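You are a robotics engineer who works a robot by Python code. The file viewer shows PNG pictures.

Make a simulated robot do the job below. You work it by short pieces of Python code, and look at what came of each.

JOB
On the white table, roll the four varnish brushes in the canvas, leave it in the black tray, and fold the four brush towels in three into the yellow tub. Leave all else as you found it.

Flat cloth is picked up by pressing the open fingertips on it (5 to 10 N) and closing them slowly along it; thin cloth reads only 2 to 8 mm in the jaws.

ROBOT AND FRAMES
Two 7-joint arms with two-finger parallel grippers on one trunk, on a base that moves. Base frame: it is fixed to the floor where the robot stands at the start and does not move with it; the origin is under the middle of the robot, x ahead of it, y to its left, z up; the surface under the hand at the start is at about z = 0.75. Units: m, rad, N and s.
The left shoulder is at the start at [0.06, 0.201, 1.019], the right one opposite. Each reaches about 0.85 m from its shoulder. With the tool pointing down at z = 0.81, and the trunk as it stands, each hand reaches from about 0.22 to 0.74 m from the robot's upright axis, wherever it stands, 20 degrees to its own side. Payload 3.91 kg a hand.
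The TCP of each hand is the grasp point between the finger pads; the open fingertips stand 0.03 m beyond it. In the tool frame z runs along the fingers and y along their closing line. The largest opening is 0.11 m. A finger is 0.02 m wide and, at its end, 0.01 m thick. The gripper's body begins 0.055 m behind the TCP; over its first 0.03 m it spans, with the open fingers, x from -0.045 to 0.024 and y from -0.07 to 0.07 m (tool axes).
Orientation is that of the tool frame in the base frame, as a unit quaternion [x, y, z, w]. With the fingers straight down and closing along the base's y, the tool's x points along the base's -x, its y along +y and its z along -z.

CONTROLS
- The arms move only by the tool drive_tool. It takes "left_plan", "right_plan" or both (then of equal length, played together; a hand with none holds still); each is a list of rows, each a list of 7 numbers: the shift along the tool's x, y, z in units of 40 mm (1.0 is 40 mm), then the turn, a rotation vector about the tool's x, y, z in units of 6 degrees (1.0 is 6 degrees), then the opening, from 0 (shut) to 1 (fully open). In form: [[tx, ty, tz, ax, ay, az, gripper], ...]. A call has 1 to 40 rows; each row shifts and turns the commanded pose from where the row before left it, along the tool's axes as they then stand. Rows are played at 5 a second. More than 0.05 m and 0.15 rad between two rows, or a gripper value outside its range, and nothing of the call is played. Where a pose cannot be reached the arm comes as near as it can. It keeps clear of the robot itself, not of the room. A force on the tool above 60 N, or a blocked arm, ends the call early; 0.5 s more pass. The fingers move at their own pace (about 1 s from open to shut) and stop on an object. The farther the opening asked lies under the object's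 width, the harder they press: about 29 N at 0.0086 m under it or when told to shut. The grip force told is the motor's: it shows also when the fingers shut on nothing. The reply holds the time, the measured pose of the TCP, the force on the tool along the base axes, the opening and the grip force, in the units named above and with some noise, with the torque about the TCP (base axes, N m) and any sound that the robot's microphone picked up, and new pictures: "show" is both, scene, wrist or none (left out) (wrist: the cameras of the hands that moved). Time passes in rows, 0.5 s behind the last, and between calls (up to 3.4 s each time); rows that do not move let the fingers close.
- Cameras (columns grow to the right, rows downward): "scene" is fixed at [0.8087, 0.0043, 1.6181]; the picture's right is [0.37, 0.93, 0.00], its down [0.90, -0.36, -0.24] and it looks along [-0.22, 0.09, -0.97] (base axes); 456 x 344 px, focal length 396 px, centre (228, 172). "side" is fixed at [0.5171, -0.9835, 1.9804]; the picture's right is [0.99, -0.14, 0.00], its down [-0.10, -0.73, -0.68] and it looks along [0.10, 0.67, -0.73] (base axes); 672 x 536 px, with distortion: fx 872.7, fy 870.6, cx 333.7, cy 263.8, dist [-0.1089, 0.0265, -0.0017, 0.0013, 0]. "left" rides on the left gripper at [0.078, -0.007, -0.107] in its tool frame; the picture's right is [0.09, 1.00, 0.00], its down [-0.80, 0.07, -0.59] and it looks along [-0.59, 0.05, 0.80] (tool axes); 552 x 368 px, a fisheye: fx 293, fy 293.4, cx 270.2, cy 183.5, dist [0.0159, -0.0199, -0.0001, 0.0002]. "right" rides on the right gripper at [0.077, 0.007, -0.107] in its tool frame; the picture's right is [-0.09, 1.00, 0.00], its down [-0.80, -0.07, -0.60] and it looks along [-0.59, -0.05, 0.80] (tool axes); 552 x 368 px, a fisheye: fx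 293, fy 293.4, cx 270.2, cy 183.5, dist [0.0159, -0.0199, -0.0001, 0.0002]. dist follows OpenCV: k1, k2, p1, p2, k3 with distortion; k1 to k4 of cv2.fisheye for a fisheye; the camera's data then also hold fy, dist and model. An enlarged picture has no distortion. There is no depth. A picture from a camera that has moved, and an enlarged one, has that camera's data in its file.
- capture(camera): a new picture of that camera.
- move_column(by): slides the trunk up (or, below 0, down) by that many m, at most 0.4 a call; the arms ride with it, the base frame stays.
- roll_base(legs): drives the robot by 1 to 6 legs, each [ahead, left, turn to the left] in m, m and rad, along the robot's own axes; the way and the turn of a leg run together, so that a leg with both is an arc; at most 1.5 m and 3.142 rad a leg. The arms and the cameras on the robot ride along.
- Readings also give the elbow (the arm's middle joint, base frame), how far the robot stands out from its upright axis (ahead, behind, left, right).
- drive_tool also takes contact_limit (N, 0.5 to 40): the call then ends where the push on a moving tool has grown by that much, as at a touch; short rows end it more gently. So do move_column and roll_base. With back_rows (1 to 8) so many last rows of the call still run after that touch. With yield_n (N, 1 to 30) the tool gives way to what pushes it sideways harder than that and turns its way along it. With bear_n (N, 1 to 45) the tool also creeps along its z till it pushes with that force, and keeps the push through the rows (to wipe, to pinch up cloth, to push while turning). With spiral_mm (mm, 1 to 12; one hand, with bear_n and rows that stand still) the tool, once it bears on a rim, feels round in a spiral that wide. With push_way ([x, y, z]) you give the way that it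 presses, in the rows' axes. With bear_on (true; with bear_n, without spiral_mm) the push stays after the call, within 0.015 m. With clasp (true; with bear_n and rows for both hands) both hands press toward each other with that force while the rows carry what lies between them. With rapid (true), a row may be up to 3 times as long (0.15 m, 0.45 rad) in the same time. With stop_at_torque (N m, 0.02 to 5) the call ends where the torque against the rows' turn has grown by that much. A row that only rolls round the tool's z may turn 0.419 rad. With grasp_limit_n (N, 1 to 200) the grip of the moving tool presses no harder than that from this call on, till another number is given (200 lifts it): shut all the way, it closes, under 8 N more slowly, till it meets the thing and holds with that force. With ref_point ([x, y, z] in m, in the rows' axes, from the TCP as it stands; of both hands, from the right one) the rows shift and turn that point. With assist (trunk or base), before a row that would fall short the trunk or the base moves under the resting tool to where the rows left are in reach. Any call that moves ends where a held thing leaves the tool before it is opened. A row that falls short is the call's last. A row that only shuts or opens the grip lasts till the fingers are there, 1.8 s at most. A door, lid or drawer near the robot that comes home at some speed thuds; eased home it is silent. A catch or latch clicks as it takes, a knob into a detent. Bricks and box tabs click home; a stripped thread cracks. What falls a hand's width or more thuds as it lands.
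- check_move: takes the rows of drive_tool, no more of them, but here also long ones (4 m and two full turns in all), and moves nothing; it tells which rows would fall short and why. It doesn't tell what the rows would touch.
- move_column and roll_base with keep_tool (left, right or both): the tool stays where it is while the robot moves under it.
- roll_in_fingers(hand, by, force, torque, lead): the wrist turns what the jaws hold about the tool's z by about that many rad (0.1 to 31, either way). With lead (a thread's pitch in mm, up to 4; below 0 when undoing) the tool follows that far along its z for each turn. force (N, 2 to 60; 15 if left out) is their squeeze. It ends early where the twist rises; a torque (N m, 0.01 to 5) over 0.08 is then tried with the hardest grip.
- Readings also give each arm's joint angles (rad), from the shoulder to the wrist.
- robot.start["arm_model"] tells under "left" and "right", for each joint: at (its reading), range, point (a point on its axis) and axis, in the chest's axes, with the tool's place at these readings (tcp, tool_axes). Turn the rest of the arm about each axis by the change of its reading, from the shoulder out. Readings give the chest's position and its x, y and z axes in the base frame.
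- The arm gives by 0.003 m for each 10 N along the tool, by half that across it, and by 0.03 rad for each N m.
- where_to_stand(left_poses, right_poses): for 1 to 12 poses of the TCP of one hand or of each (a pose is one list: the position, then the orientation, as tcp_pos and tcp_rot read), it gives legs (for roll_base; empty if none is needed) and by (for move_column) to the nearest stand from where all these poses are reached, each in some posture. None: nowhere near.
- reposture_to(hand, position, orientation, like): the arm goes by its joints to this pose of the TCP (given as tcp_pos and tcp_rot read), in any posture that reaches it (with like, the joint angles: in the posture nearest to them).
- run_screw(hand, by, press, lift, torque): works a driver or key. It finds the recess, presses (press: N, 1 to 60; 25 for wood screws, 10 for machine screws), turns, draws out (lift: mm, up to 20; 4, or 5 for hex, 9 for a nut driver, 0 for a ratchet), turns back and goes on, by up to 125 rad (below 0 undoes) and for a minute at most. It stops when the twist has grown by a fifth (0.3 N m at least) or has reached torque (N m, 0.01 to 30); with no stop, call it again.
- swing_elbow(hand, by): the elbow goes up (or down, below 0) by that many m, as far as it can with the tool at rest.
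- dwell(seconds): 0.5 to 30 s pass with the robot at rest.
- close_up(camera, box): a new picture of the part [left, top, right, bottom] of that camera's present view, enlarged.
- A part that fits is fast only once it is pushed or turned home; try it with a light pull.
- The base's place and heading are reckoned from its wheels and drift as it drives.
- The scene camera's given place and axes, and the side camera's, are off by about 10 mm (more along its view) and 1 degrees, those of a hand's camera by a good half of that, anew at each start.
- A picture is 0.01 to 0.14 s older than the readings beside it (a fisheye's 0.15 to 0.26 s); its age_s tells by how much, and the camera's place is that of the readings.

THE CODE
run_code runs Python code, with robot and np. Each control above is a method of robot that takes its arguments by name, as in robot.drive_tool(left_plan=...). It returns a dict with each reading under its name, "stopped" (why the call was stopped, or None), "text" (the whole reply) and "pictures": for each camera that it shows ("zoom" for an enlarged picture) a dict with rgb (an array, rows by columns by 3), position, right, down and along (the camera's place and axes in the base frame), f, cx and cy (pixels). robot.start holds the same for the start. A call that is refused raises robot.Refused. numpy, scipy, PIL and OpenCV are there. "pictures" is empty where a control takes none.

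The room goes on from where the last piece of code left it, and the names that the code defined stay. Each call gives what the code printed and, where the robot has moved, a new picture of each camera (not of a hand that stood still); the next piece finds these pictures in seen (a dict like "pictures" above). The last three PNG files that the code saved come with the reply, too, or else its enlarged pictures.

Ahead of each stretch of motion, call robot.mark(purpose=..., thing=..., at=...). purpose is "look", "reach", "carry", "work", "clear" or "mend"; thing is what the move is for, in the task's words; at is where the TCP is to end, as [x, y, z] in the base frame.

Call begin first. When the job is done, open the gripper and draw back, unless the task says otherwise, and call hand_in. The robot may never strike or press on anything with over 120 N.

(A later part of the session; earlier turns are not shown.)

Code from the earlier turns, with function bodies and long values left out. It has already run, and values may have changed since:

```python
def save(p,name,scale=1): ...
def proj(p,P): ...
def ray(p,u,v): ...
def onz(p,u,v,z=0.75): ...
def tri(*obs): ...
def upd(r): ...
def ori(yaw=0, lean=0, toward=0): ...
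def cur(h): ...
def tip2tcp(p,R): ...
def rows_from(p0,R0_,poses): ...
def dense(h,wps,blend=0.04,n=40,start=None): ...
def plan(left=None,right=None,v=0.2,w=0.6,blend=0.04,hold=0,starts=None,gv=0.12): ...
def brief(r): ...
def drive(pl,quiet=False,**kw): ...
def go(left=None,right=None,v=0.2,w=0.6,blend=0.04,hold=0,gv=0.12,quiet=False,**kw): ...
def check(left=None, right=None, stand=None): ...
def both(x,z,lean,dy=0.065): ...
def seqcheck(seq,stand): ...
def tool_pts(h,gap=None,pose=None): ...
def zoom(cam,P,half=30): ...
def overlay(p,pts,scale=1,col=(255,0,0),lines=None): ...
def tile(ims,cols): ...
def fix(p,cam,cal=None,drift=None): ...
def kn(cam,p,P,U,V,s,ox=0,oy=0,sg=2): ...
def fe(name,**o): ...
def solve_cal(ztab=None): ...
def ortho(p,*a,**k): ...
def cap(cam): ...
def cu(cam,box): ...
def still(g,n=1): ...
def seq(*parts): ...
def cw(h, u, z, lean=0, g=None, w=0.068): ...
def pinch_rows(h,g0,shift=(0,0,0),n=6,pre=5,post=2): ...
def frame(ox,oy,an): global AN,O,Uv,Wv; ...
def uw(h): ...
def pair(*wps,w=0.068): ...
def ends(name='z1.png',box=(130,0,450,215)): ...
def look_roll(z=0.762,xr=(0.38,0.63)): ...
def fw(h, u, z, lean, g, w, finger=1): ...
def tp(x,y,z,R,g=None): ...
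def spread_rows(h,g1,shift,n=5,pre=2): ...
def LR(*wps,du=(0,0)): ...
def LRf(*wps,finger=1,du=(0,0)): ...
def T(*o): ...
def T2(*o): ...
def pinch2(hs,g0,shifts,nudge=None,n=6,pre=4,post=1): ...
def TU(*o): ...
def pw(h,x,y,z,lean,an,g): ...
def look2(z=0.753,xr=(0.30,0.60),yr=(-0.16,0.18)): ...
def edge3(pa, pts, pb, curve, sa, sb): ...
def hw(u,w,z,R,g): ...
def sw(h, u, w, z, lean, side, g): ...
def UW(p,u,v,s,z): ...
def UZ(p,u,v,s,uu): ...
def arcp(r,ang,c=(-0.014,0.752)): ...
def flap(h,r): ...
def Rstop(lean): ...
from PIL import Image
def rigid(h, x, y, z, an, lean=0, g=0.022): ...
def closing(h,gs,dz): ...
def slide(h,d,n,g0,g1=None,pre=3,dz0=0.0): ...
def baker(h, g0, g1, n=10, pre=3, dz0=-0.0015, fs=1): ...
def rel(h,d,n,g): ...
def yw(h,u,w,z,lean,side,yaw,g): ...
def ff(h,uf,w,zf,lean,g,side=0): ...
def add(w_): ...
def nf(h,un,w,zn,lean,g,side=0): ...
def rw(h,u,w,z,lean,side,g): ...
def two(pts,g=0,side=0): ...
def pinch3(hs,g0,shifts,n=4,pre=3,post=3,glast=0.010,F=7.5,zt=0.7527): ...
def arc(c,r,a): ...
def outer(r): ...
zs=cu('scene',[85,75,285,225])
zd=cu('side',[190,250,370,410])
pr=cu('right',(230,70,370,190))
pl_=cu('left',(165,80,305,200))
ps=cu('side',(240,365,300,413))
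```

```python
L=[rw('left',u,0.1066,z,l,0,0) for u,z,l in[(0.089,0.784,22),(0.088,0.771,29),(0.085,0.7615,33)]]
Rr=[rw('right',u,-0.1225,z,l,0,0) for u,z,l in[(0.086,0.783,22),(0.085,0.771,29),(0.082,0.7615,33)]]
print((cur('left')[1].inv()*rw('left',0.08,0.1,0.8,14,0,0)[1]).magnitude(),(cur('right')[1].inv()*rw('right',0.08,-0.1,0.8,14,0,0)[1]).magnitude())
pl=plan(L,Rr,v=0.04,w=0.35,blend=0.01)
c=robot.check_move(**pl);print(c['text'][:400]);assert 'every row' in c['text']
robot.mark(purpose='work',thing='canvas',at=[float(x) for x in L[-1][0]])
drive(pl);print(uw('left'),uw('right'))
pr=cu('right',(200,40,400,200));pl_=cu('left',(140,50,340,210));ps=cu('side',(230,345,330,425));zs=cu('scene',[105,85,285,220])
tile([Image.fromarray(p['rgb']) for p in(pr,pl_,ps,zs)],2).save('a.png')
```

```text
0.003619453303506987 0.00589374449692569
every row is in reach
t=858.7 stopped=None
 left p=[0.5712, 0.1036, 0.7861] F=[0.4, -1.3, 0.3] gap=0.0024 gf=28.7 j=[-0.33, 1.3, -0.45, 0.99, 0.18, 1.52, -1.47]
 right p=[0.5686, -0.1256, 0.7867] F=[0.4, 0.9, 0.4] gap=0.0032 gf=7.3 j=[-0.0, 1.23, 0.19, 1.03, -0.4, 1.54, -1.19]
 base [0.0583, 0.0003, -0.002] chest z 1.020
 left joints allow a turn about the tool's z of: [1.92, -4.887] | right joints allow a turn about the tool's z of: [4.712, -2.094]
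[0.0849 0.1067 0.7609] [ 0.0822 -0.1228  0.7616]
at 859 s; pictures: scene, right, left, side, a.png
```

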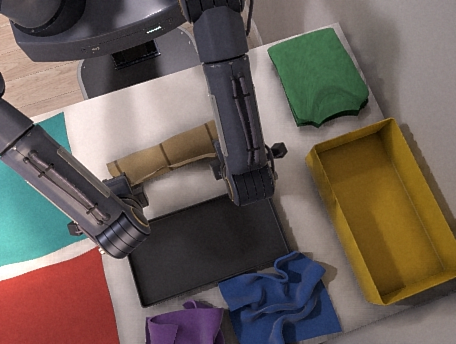

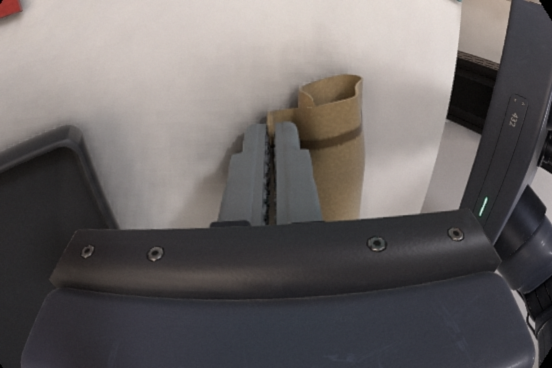

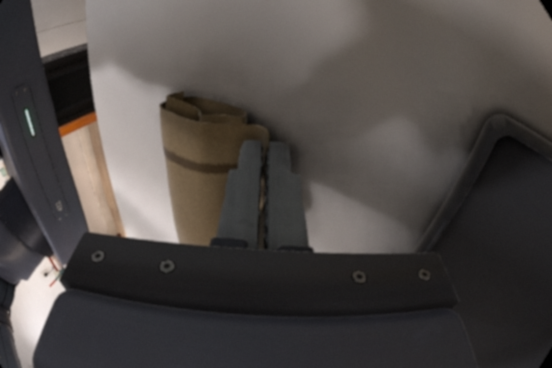

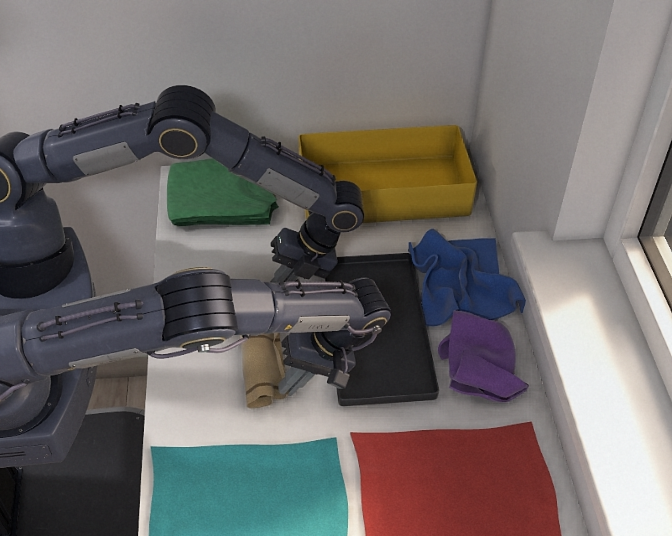

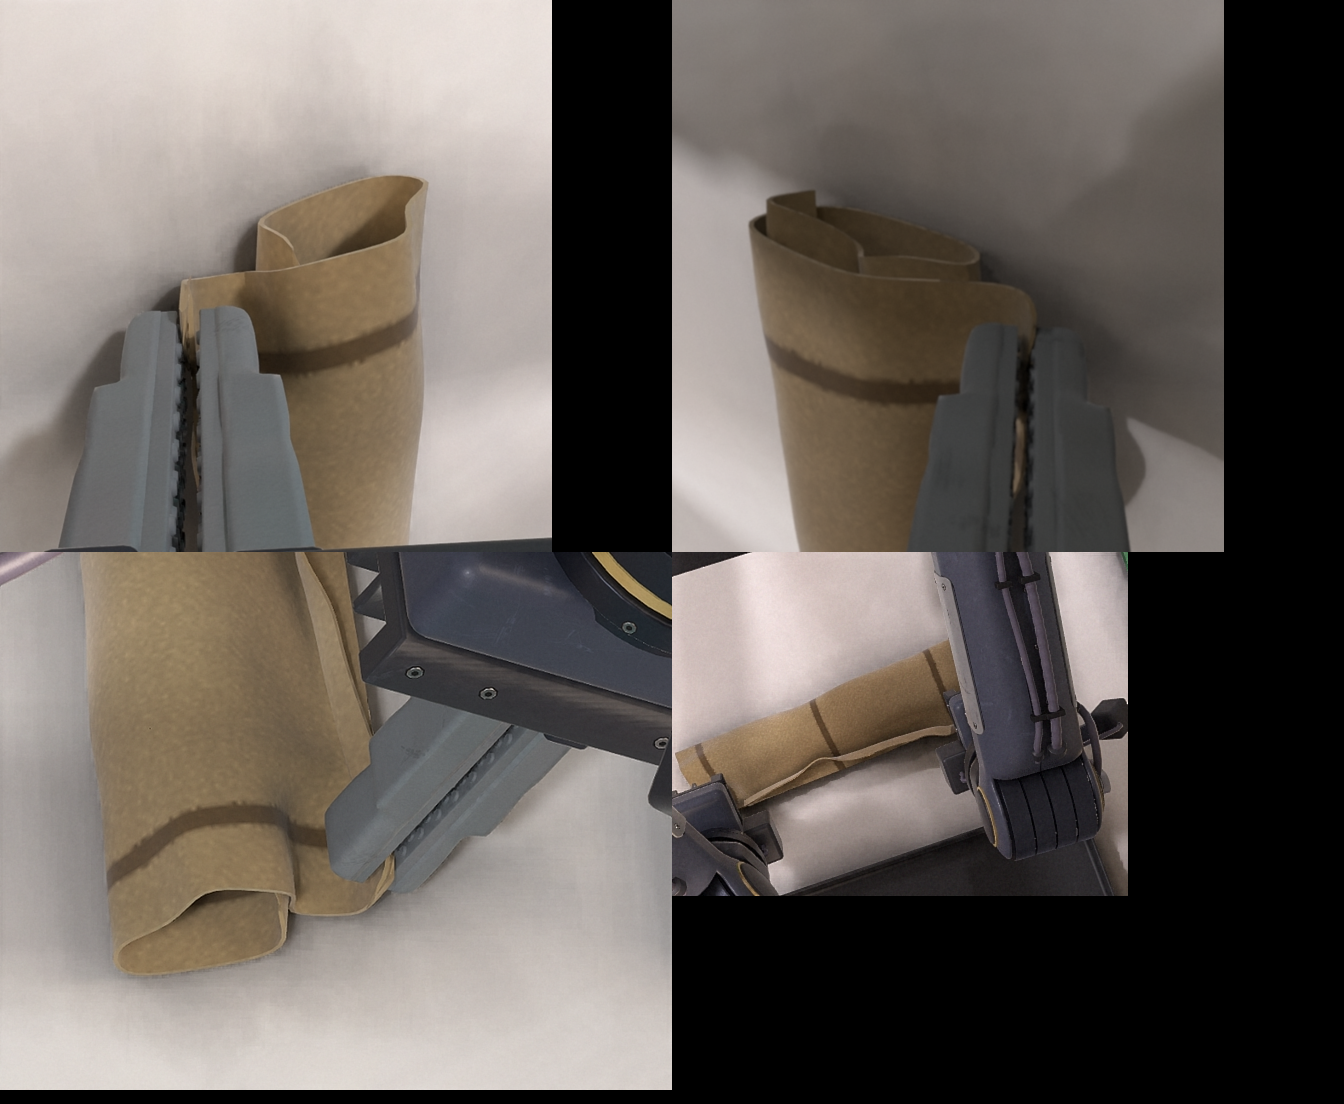

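```python
zs=cu('scene',[110,125,230,215]);zd=cu('side',[245,320,315,410])
save(zs,'a.png',2.4);save(zd,'b.png',1.6)
ortho(zs,(0.46,0.60),(-0.15,0.13),z=0.765,res=0.00025,grid=0.02).save('c.png')
```

```text
at 859 s; pictures: a.png, b.png, c.png
```

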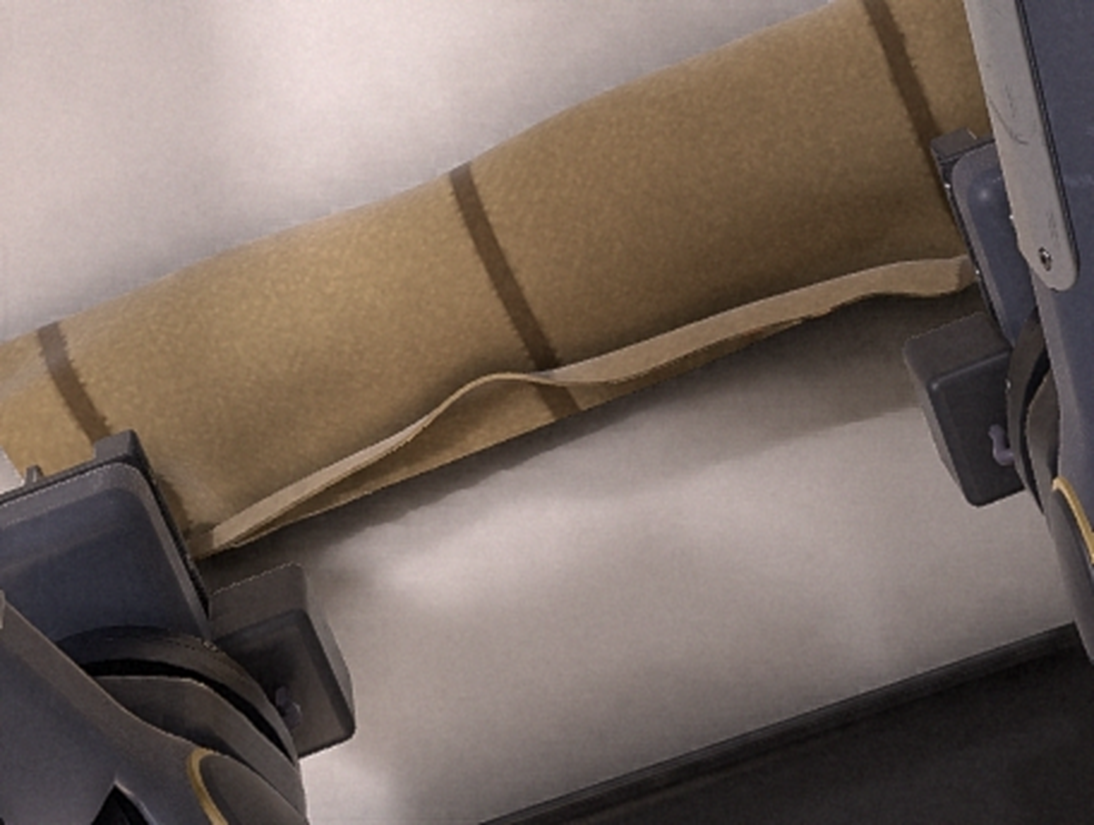

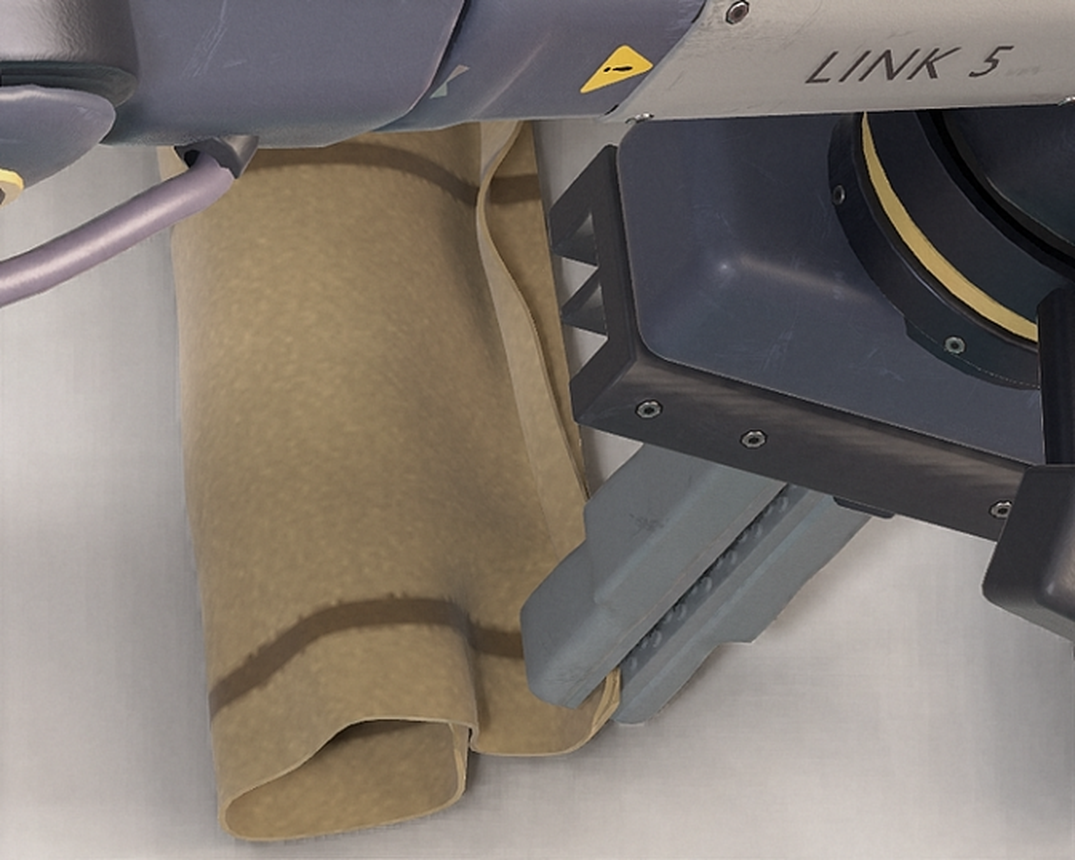

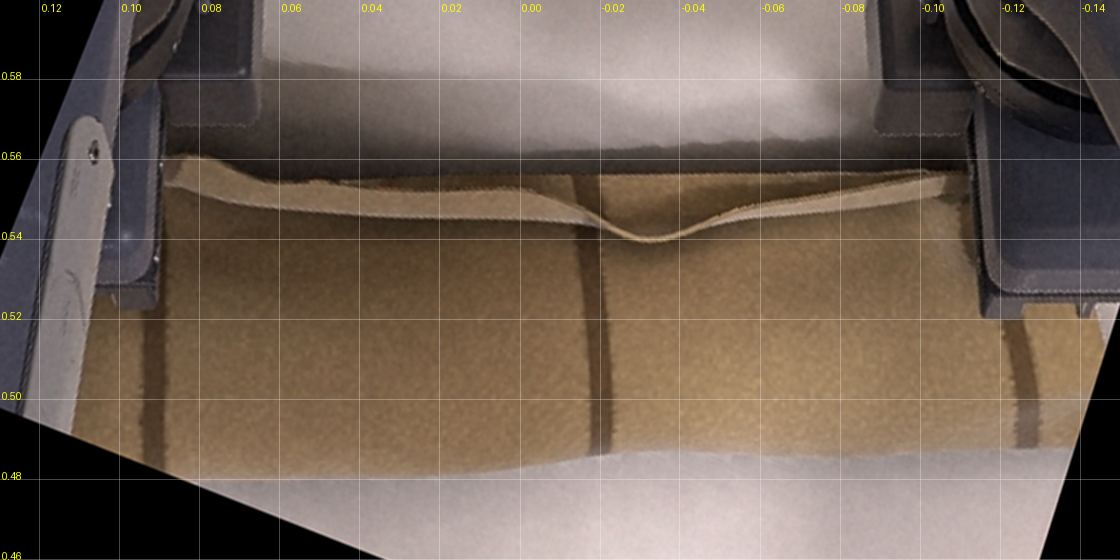

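```python
L=[rw('left',u,0.1066,z,l,0,g) for u,z,l,g in[(0.0875,0.7640,33,0.012),(0.0925,0.7660,30,0.022)]]
Rr=[rw('right',u,-0.1225,z,l,0,g) for u,z,l,g in[(0.0845,0.7640,33,0.012),(0.0895,0.7660,30,0.022)]]
pl=plan(L,Rr,v=0.015,w=0.35,blend=0.003,gv=0.03,hold=1)
c=robot.check_move(**pl);print(c['text'][:400]);assert 'every row' in c['text']
robot.mark(purpose='work',thing='canvas',at=[float(x) for x in L[-1][0]])
drive(pl);print(uw('left'),uw('right'))
def four(name='a.png'):
    global pr,pl_,ps,zs
    pr=cu('right',(200,40,400,200));pl_=cu('left',(140,50,340,210));ps=cu('side',(230,345,330,425));zs=cu('scene',[105,105,255,220])
    tile([Image.fromarray(p['rgb']) for p in(pr,pl_,ps)]+[Image.fromarray(zs['rgb']).resize((672,507),Image.LANCZOS)],2).save(name)
four()
```

```text
every row is in reach
t=860.2 stopped=None
 left p=[0.5779, 0.1038, 0.7922] F=[0.1, -0.6, 0.1] gap=0.0216 gf=0.1 j=[-0.34, 1.27, -0.45, 1.01, 0.17, 1.48, -1.48]
 right p=[0.5747, -0.1264, 0.7919] F=[0.2, -0.4, 0.5] gap=0.0220 gf=0.1 j=[-0.0, 1.2, 0.19, 1.05, -0.41, 1.5, -1.19]
 base [0.0583, 0.0003, -0.002] chest z 1.020
 left joints allow a turn about the tool's z of: [1.92, -4.887] | right joints allow a turn about the tool's z of: [4.887, -2.094]
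[0.0928 0.1068 0.7663] [ 0.0896 -0.1234  0.766 ]
at 860 s; pictures: scene, right, left, side, a.png
```

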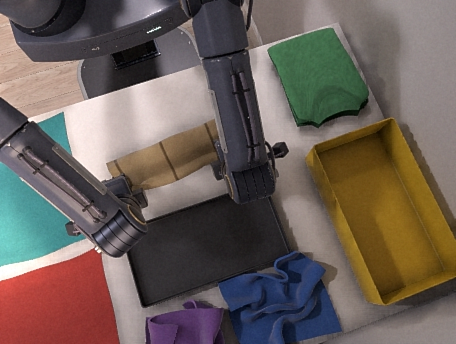

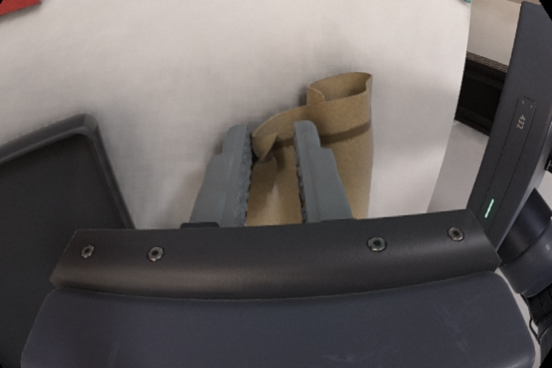

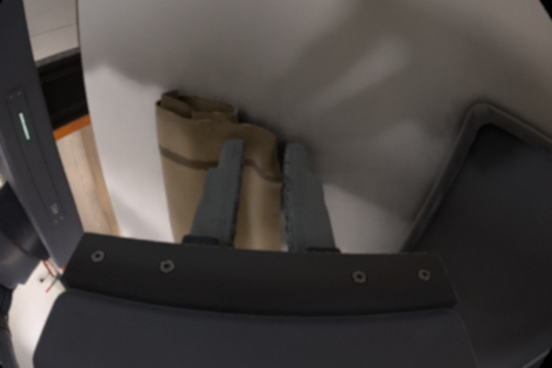

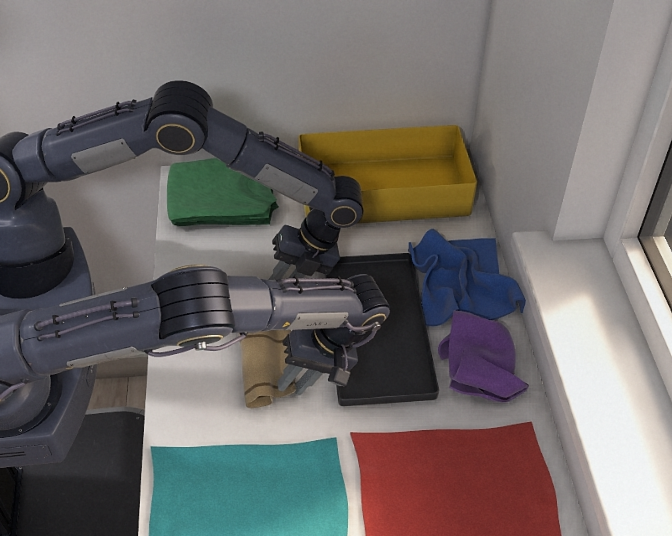

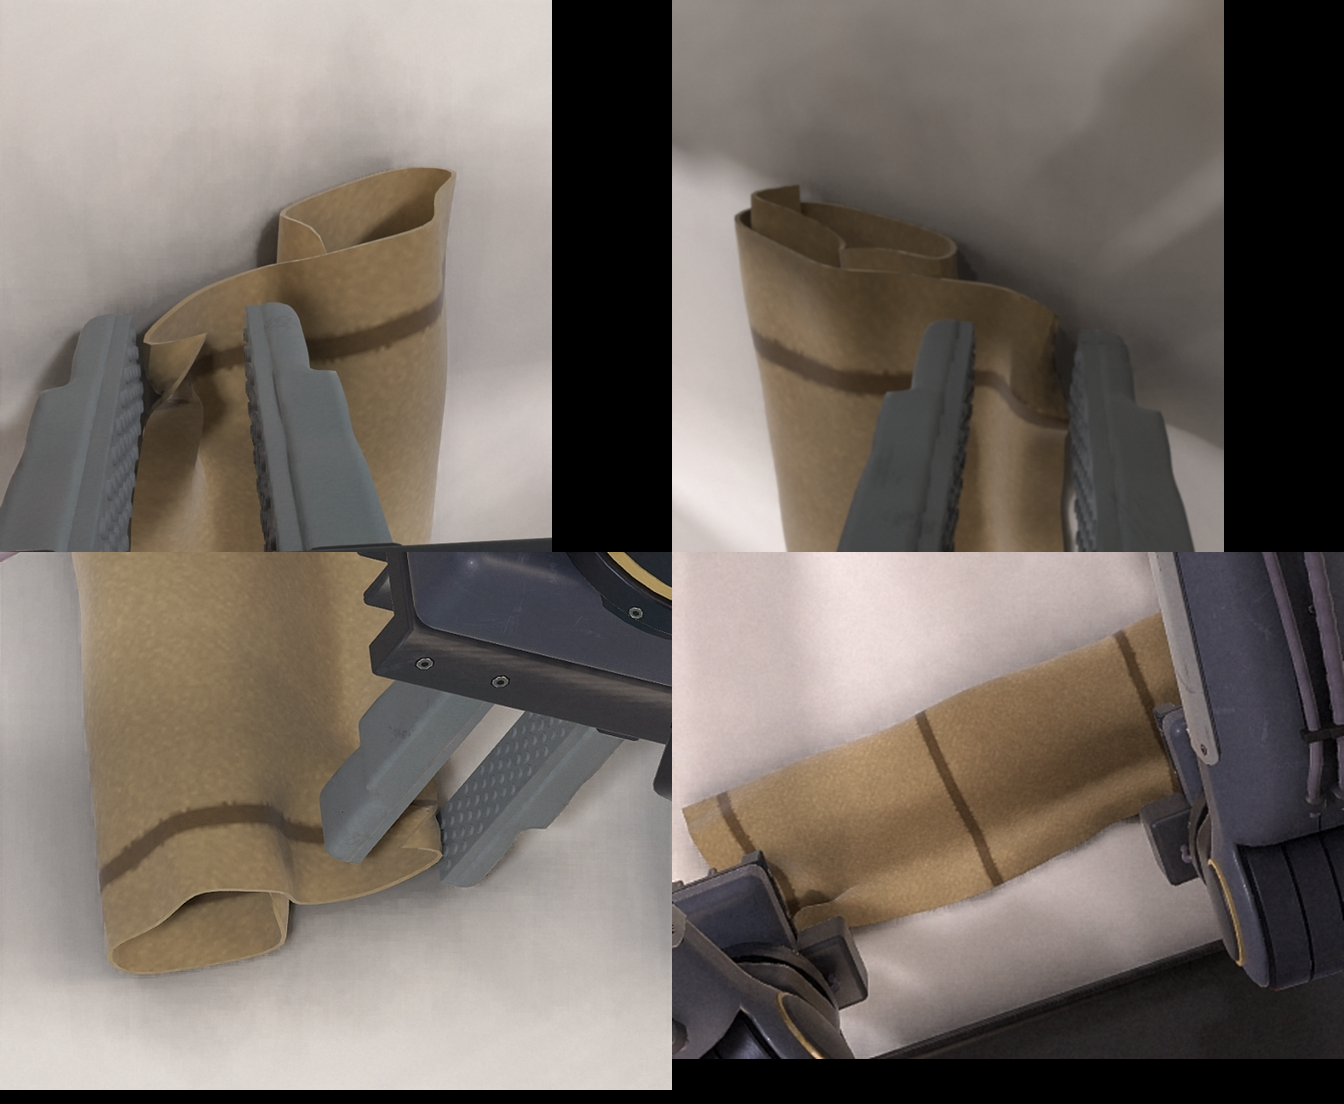

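```python
L=[rw('left',u,w,z,l,0,g) for u,w,z,l,g in[(0.110,0.1066,0.7640,20,0.022),(0.125,0.1066,0.7650,12,0.022),(0.115,0.1066,0.805,6,0.04),(0.045,0.108,0.812,0,0.07)]]
Rr=[rw('right',u,w,z,l,0,g) for u,w,z,l,g in[(0.108,-0.1235,0.7620,20,0.022),(0.125,-0.1235,0.7610,12,0.022),(0.115,-0.1235,0.805,6,0.04),(0.045,-0.125,0.812,0,0.07)]]
pl=plan(L,Rr,v=[0.04,0.04,0.1,0.12],w=0.45,blend=0.01,gv=0.08,hold=1)
c=robot.check_move(**pl);print(c['text'][:400]);assert 'every row' in c['text']
robot.mark(purpose='reach',thing='canvas roll',at=[float(x) for x in L[-1][0]])
drive(pl);print(uw('left'),uw('right'))
four()
```

```text
every row is in reach
t=862.9 stopped=None
 left p=[0.5147, 0.105, 0.8418] F=[0.2, -0.2, 0.1] gap=0.0700 gf=0.0 j=[-0.68, 0.83, -0.59, 1.8, 0.13, 0.69, -1.44]
 right p=[0.5143, -0.1277, 0.8424] F=[0.1, -0.3, 0.2] gap=0.0696 gf=0.1 j=[-0.1, 0.71, 0.13, 1.82, -0.62, 0.78, -0.88]
 base [0.0583, 0.0003, -0.002] chest z 1.020
 left joints allow a turn about the tool's z of: [2.443, -5.236] | right joints allow a turn about the tool's z of: [5.236, -2.443]
[0.0449 0.1079 0.8118] [ 0.0444 -0.1245  0.8124]
at 863 s; pictures: scene, right, left, side, a.png
```

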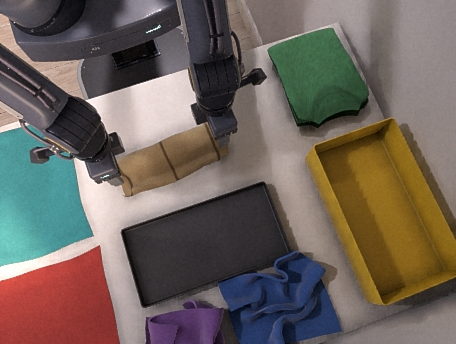

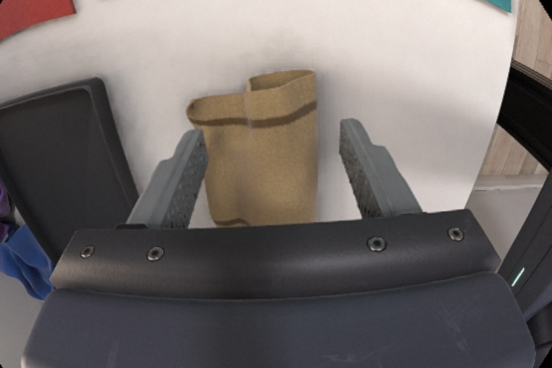

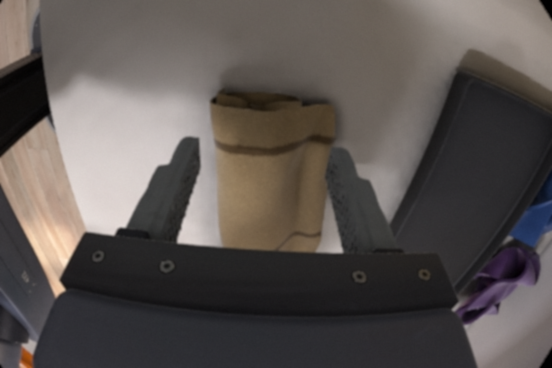

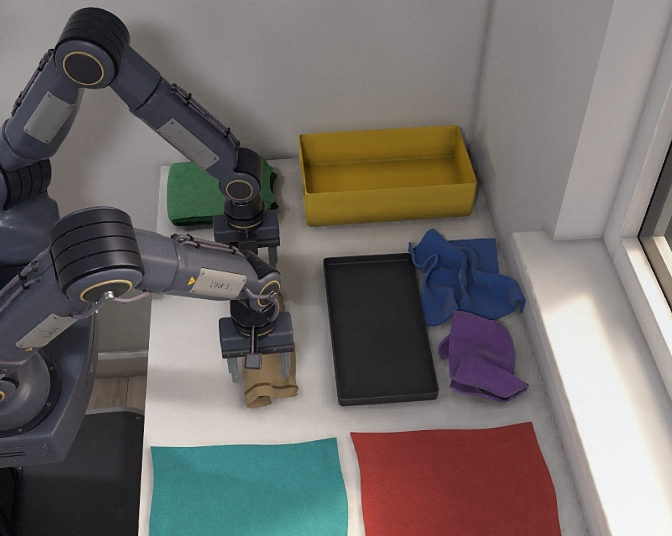

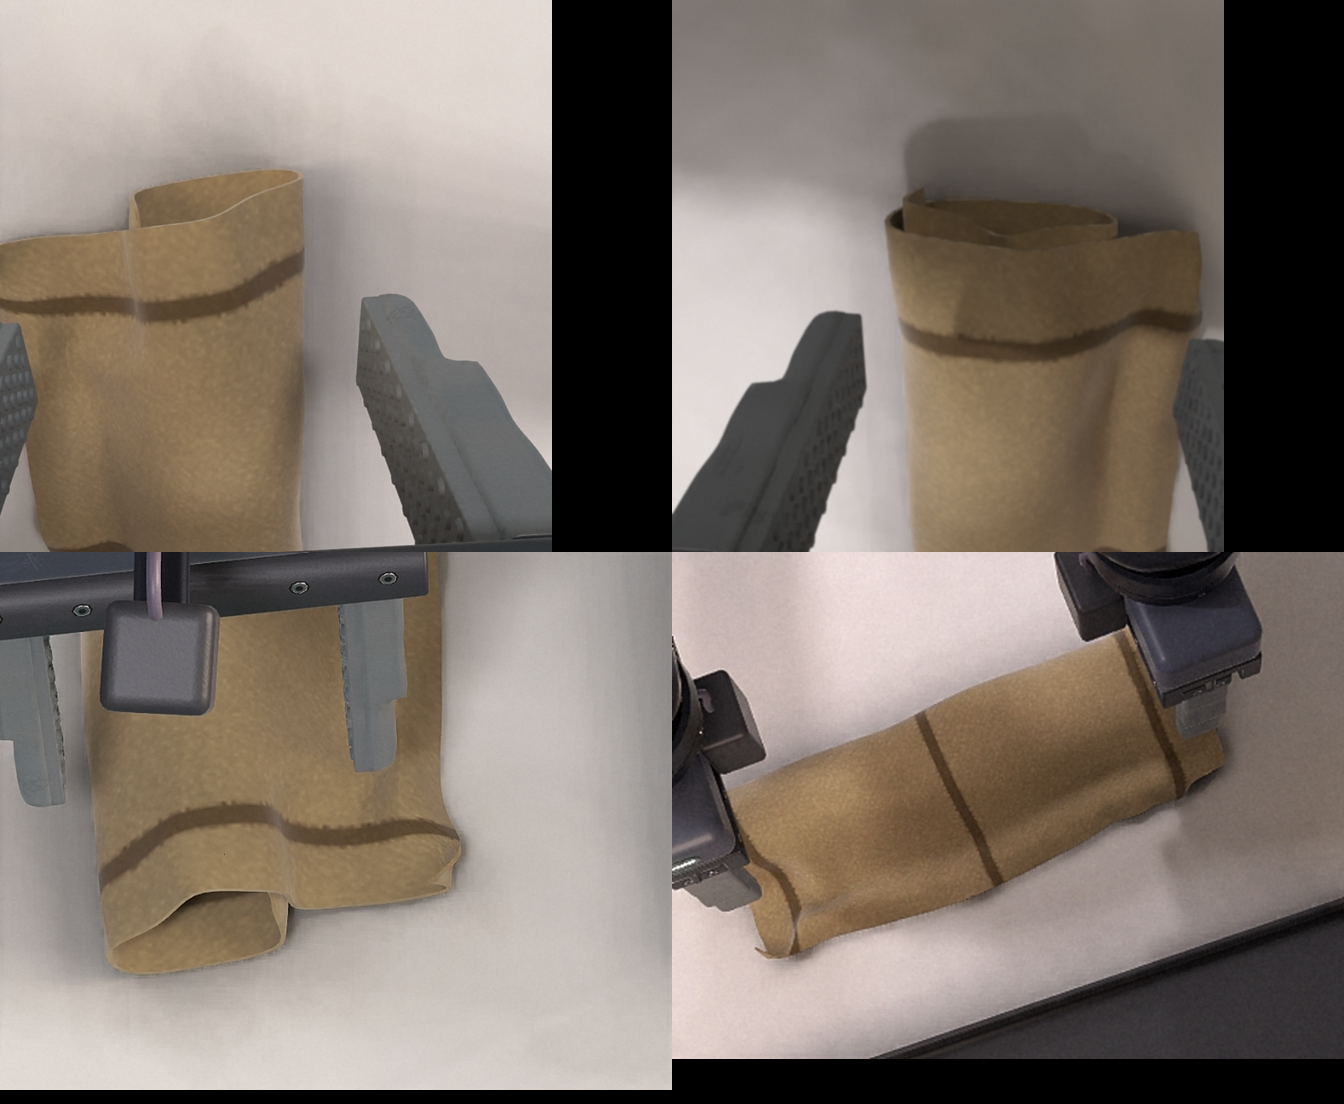

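```python
pr=cu('right',(190,45,330,160));pl_=cu('left',(200,65,345,180));ps=cu('side',(238,368,304,420));zs=cu('scene',[185,112,240,165])
tile([Image.fromarray(p['rgb']).resize((828,828),Image.LANCZOS) for p in(pr,pl_)],2).save('a.png')
save(ps,'b.png',1.4);save(zs,'c.png',2)
```

```text
at 863 s; pictures: a.png, b.png, c.png
```

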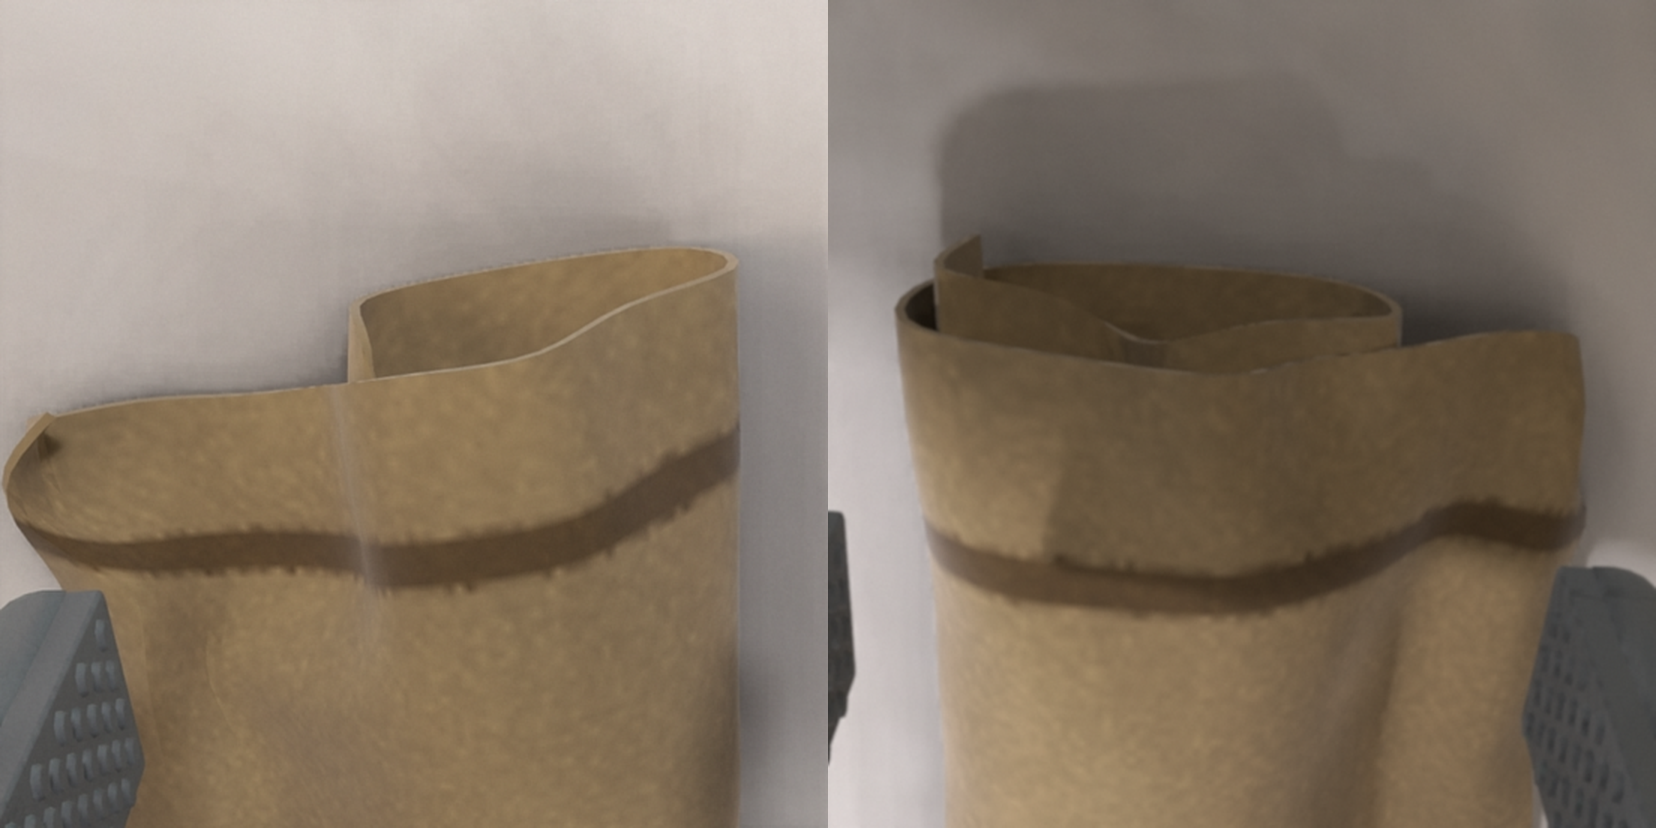

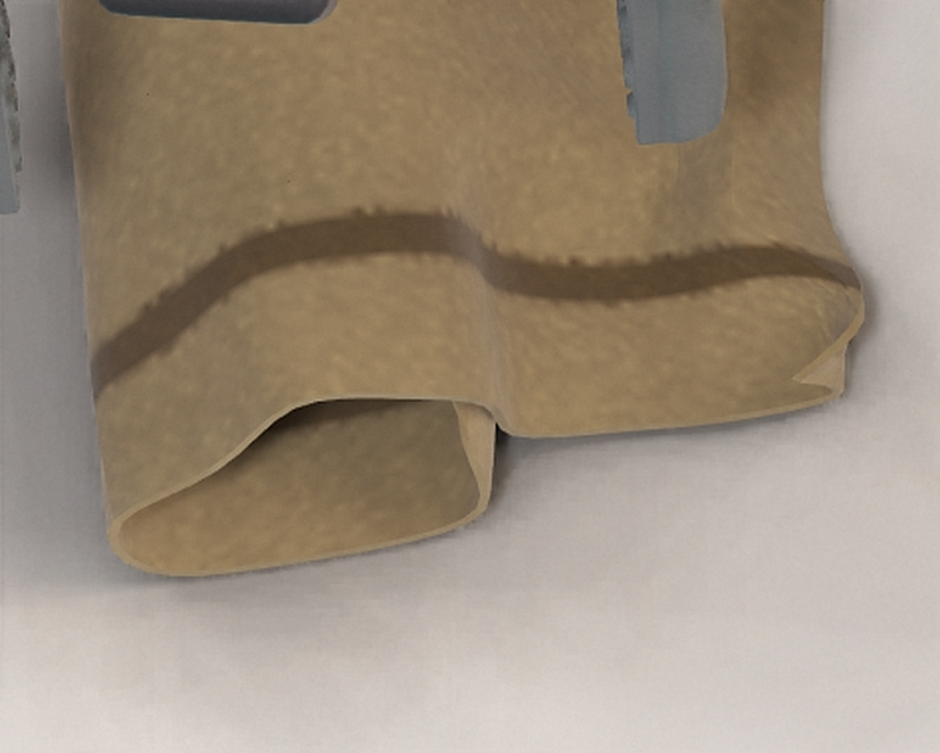

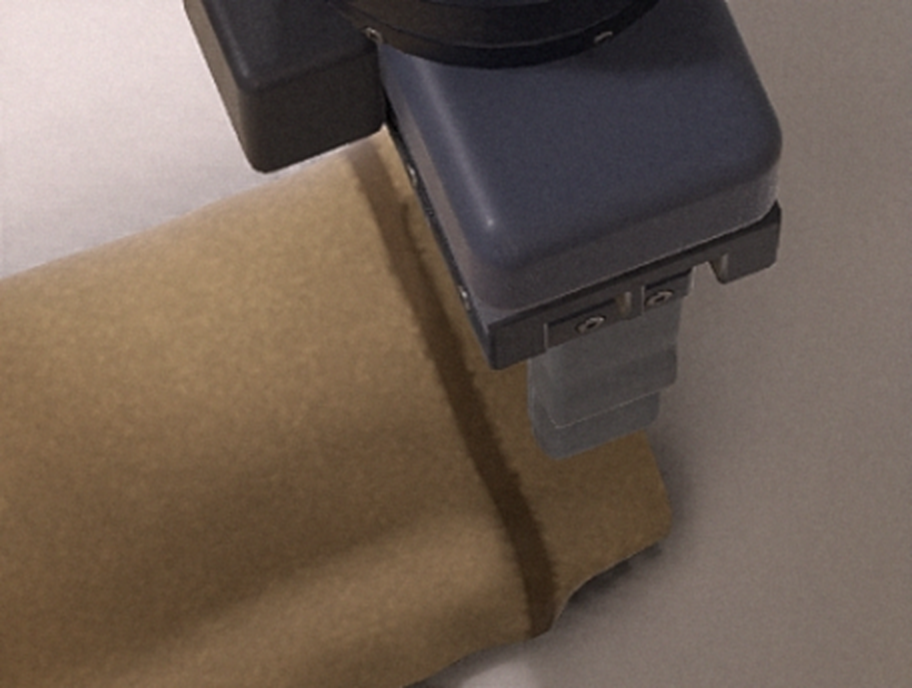

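```python
print('R near', TU((pr,737,265,1.5),(ps,112,535,1.4)))
print('R far', TU((pr,353,308,1.5),(ps,490,500,1.4)))
print('R hump', TU((pr,545,350,1.5),(ps,300,405,1.4)))
print('R tail root', TU((pr,325,385,1.5),(ps,510,433,1.4)))
print('R tail end', TU((pr,55,415,1.5),(ps,840,393,1.4)))
print('L tail corner', TU((pl_,1578-828,335,1.5),(zs,667,535,2)))
for nm,(u,v) in dict(near=(897,305),far=(1400,312),inner_end=(980,235),top=(1220,373),bottom=(1150,263),innertop=(1150,342)).items():
    print('L',nm,[UW(pl_,u-828,v,1.5,z).tolist() for z in (0.753,0.762,0.772,0.78)])
```

```text
R near (array([ 0.0157, -0.1439,  0.7597]), [4.0, 4.2])
R far (array([ 0.0603, -0.1426,  0.7571]), [4.7, 5.0])
R hump (array([ 0.0387, -0.1433,  0.7813]), [1.5, 1.4])
R tail root (array([ 0.0639, -0.1351,  0.76  ]), [8.0, 8.7])
R tail end (array([ 0.1016, -0.1304,  0.752 ]), [4.1, 4.7])
L tail corner (array([0.0929, 0.1199, 0.7542]), [3.7, 1.9])
L near [[0.0055, 0.1165, 0.753], [0.0071, 0.12, 0.762], [0.009, 0.1239, 0.772], [0.0104, 0.127, 0.78]]
L far [[0.0701, 0.1211, 0.753], [0.0687, 0.1244, 0.762], [0.0673, 0.128, 0.772], [0.0661, 0.1309, 0.78]]
L inner_end [[0.0162, 0.1264, 0.753], [0.0173, 0.1295, 0.762], [0.0186, 0.1328, 0.772], [0.0197, 0.1355, 0.78]]
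L top [[0.0476, 0.1109, 0.753], [0.0473, 0.1146, 0.762], [0.047, 0.1188, 0.772], [0.0467, 0.1221, 0.78]]
L bottom [[0.0376, 0.1247, 0.753], [0.0377, 0.1278, 0.762], [0.0379, 0.1313, 0.772], [0.0381, 0.134, 0.78]]
L innertop [[0.0382, 0.1143, 0.753], [0.0383, 0.1179, 0.762], [0.0385, 0.1219, 0.772], [0.0386, 0.1251, 0.78]]
at 863 s; pictures: none, as the robot has not moved
```

```python
L=[rw('left',0.040,0.120,z,0,0,0.082) for z in(0.785,0.7548)]
Rr=[rw('right',0.039,-0.133,z,0,0,0.066) for z in(0.785,0.7548)]
pl=plan(L,Rr,v=[0.07,0.04],w=0.45,blend=0.01,gv=0.08,hold=2)
c=robot.check_move(**pl);print(c['text'][:400]);assert 'every row' in c['text']
robot.mark(purpose='reach',thing='canvas roll',at=[float(x) for x in L[-1][0]])
drive(pl);print(uw('left'),uw('right'))
def four(name='a.png'):
    global pr,pl_,ps,zs
    pr=cu('right',(170,40,400,230));pl_=cu('left',(150,50,380,240));ps=cu('side',(220,345,320,425));zs=cu('scene',[95,100,245,213])
    tile([Image.fromarray(p['rgb']) for p in(pr,pl_,ps)]+[Image.fromarray(zs['rgb']).resize((672,507),Image.LANCZOS)],2).save(name)
four()
```

```text
every row is in reach
t=864.7 stopped=None
 left p=[0.5097, 0.1174, 0.7848] F=[0.1, -0.3, 0.4] gap=0.0820 gf=0.0 j=[-0.57, 0.93, -0.52, 1.83, 0.15, 0.53, -1.48]
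 right p=[0.5094, -0.1365, 0.7846] F=[0.1, 0.0, 0.1] gap=0.0666 gf=0.0 j=[-0.09, 0.83, 0.06, 1.84, -0.7, 0.64, -0.84]
 base [0.0583, 0.0003, -0.002] chest z 1.020
 left joints allow a turn about the tool's z of: [2.443, -5.236] | right joints allow a turn about the tool's z of: [5.236, -2.443]
[0.0397 0.1203 0.7548] [ 0.0394 -0.1336  0.7546]
at 865 s; pictures: scene, right, left, side, a.png
```

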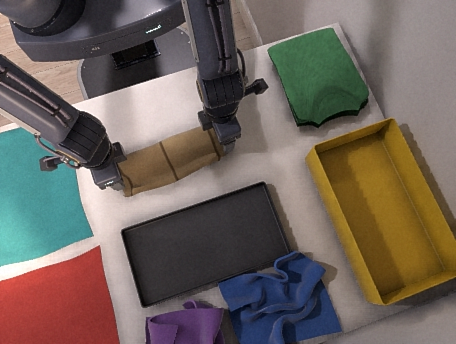

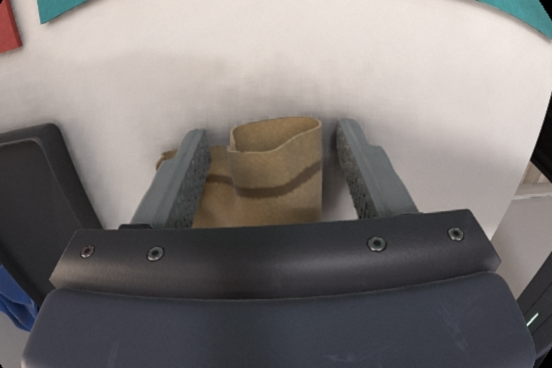

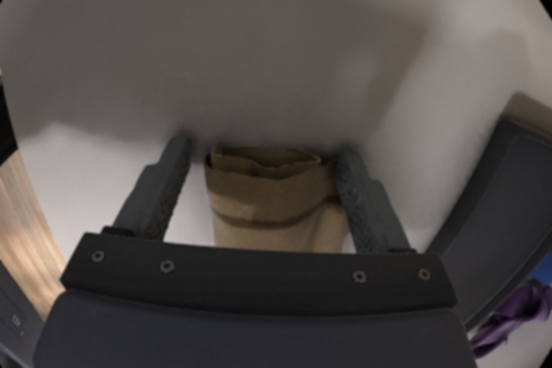

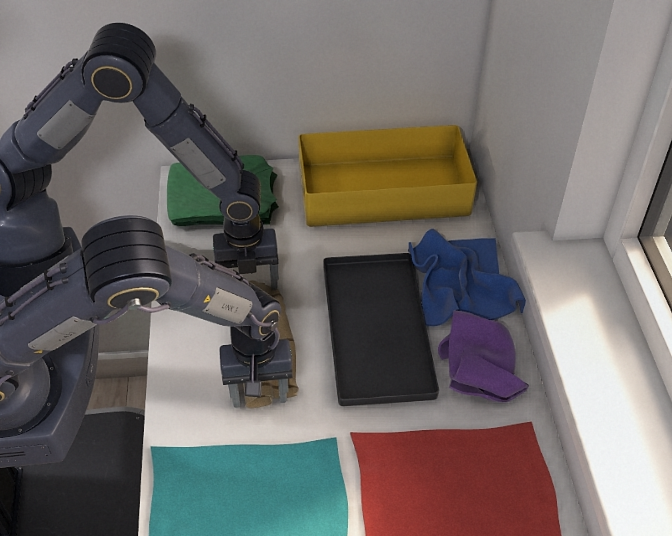

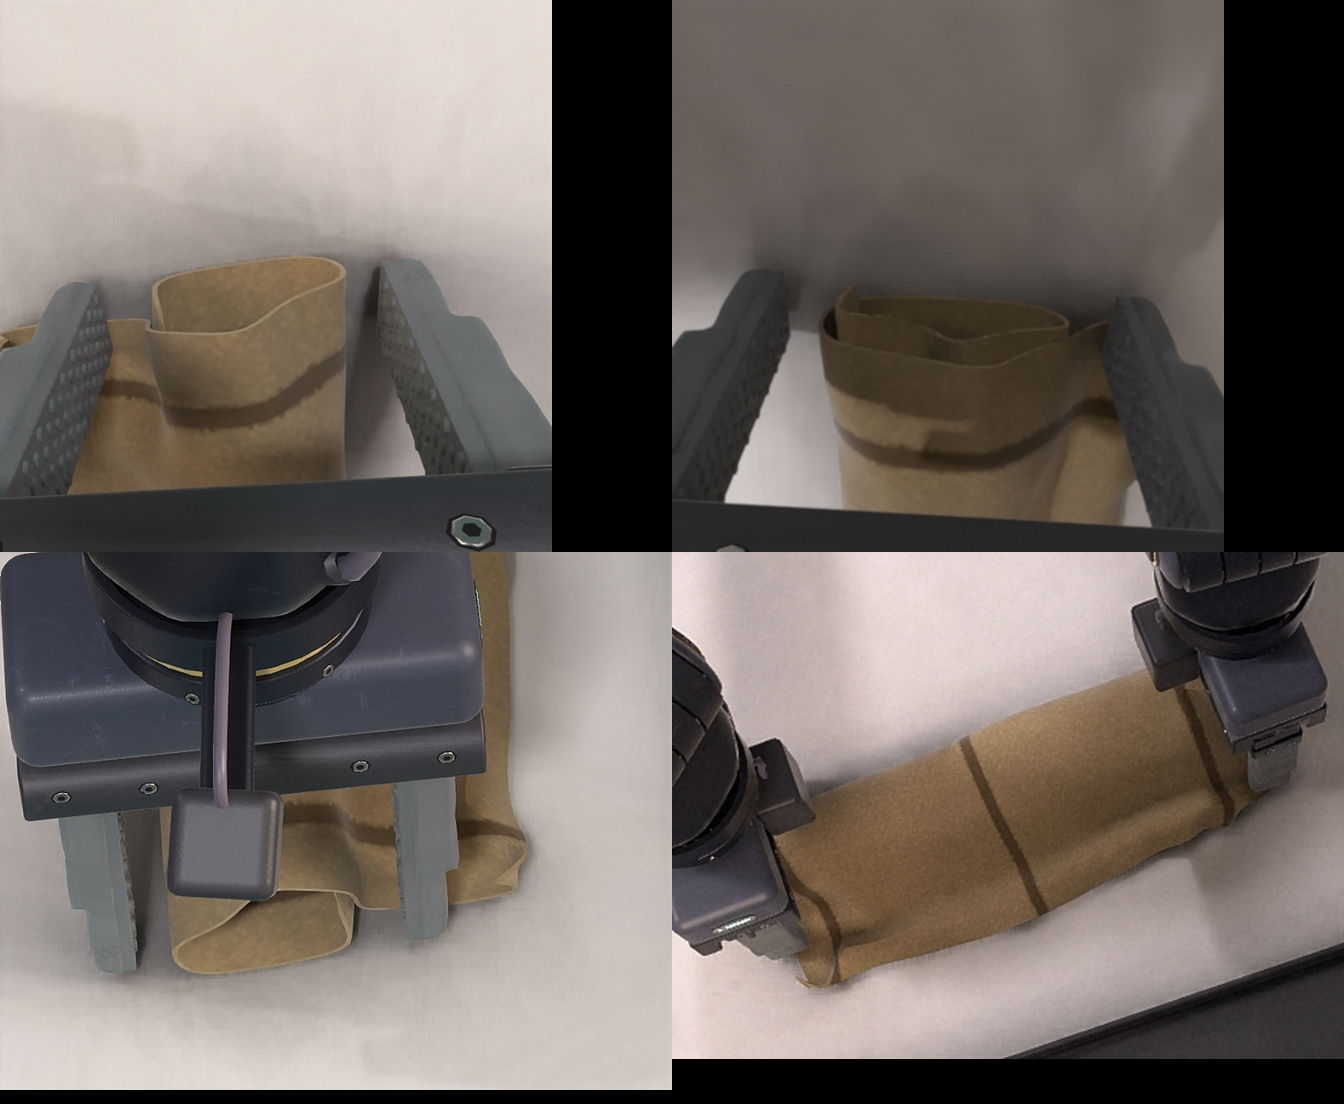

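```python
L=[rw('left',0.0385,w,z,0,0,g) for w,z,g in[(0.1195,0.7548,0.060),(0.117,0.7560,0.030)]]
Rr=[rw('right',0.0385,w,z,0,0,g) for w,z,g in[(-0.1325,0.7548,0.048),(-0.1305,0.7560,0.030)]]
pl=plan(L,Rr,v=0.02,w=0.45,blend=0.001,gv=0.03,hold=2)
c=robot.check_move(**pl);assert 'every row' in c['text']
robot.mark(purpose='work',thing='canvas roll',at=[float(x) for x in L[-1][0]])
drive(pl);print(uw('left'),uw('right'))
four()
```

```text
t=873.3 stopped=None
 left p=[0.508, 0.114, 0.7864] F=[0.3, 0.1, 0.3] gap=0.0292 gf=0.5 j=[-0.58, 0.94, -0.53, 1.83, 0.14, 0.54, -1.47]
 right p=[0.5085, -0.1327, 0.7862] F=[-0.1, -0.3, 0.2] gap=0.0296 gf=0.0 j=[-0.1, 0.83, 0.06, 1.84, -0.7, 0.64, -0.83]
 base [0.0583, 0.0003, -0.002] chest z 1.020
 left joints allow a turn about the tool's z of: [2.443, -5.236] | right joints allow a turn about the tool's z of: [5.236, -2.443]
[0.038  0.1171 0.7564] [ 0.0385 -0.1298  0.7562]
at 873 s; pictures: scene, right, left, side, a.png
```

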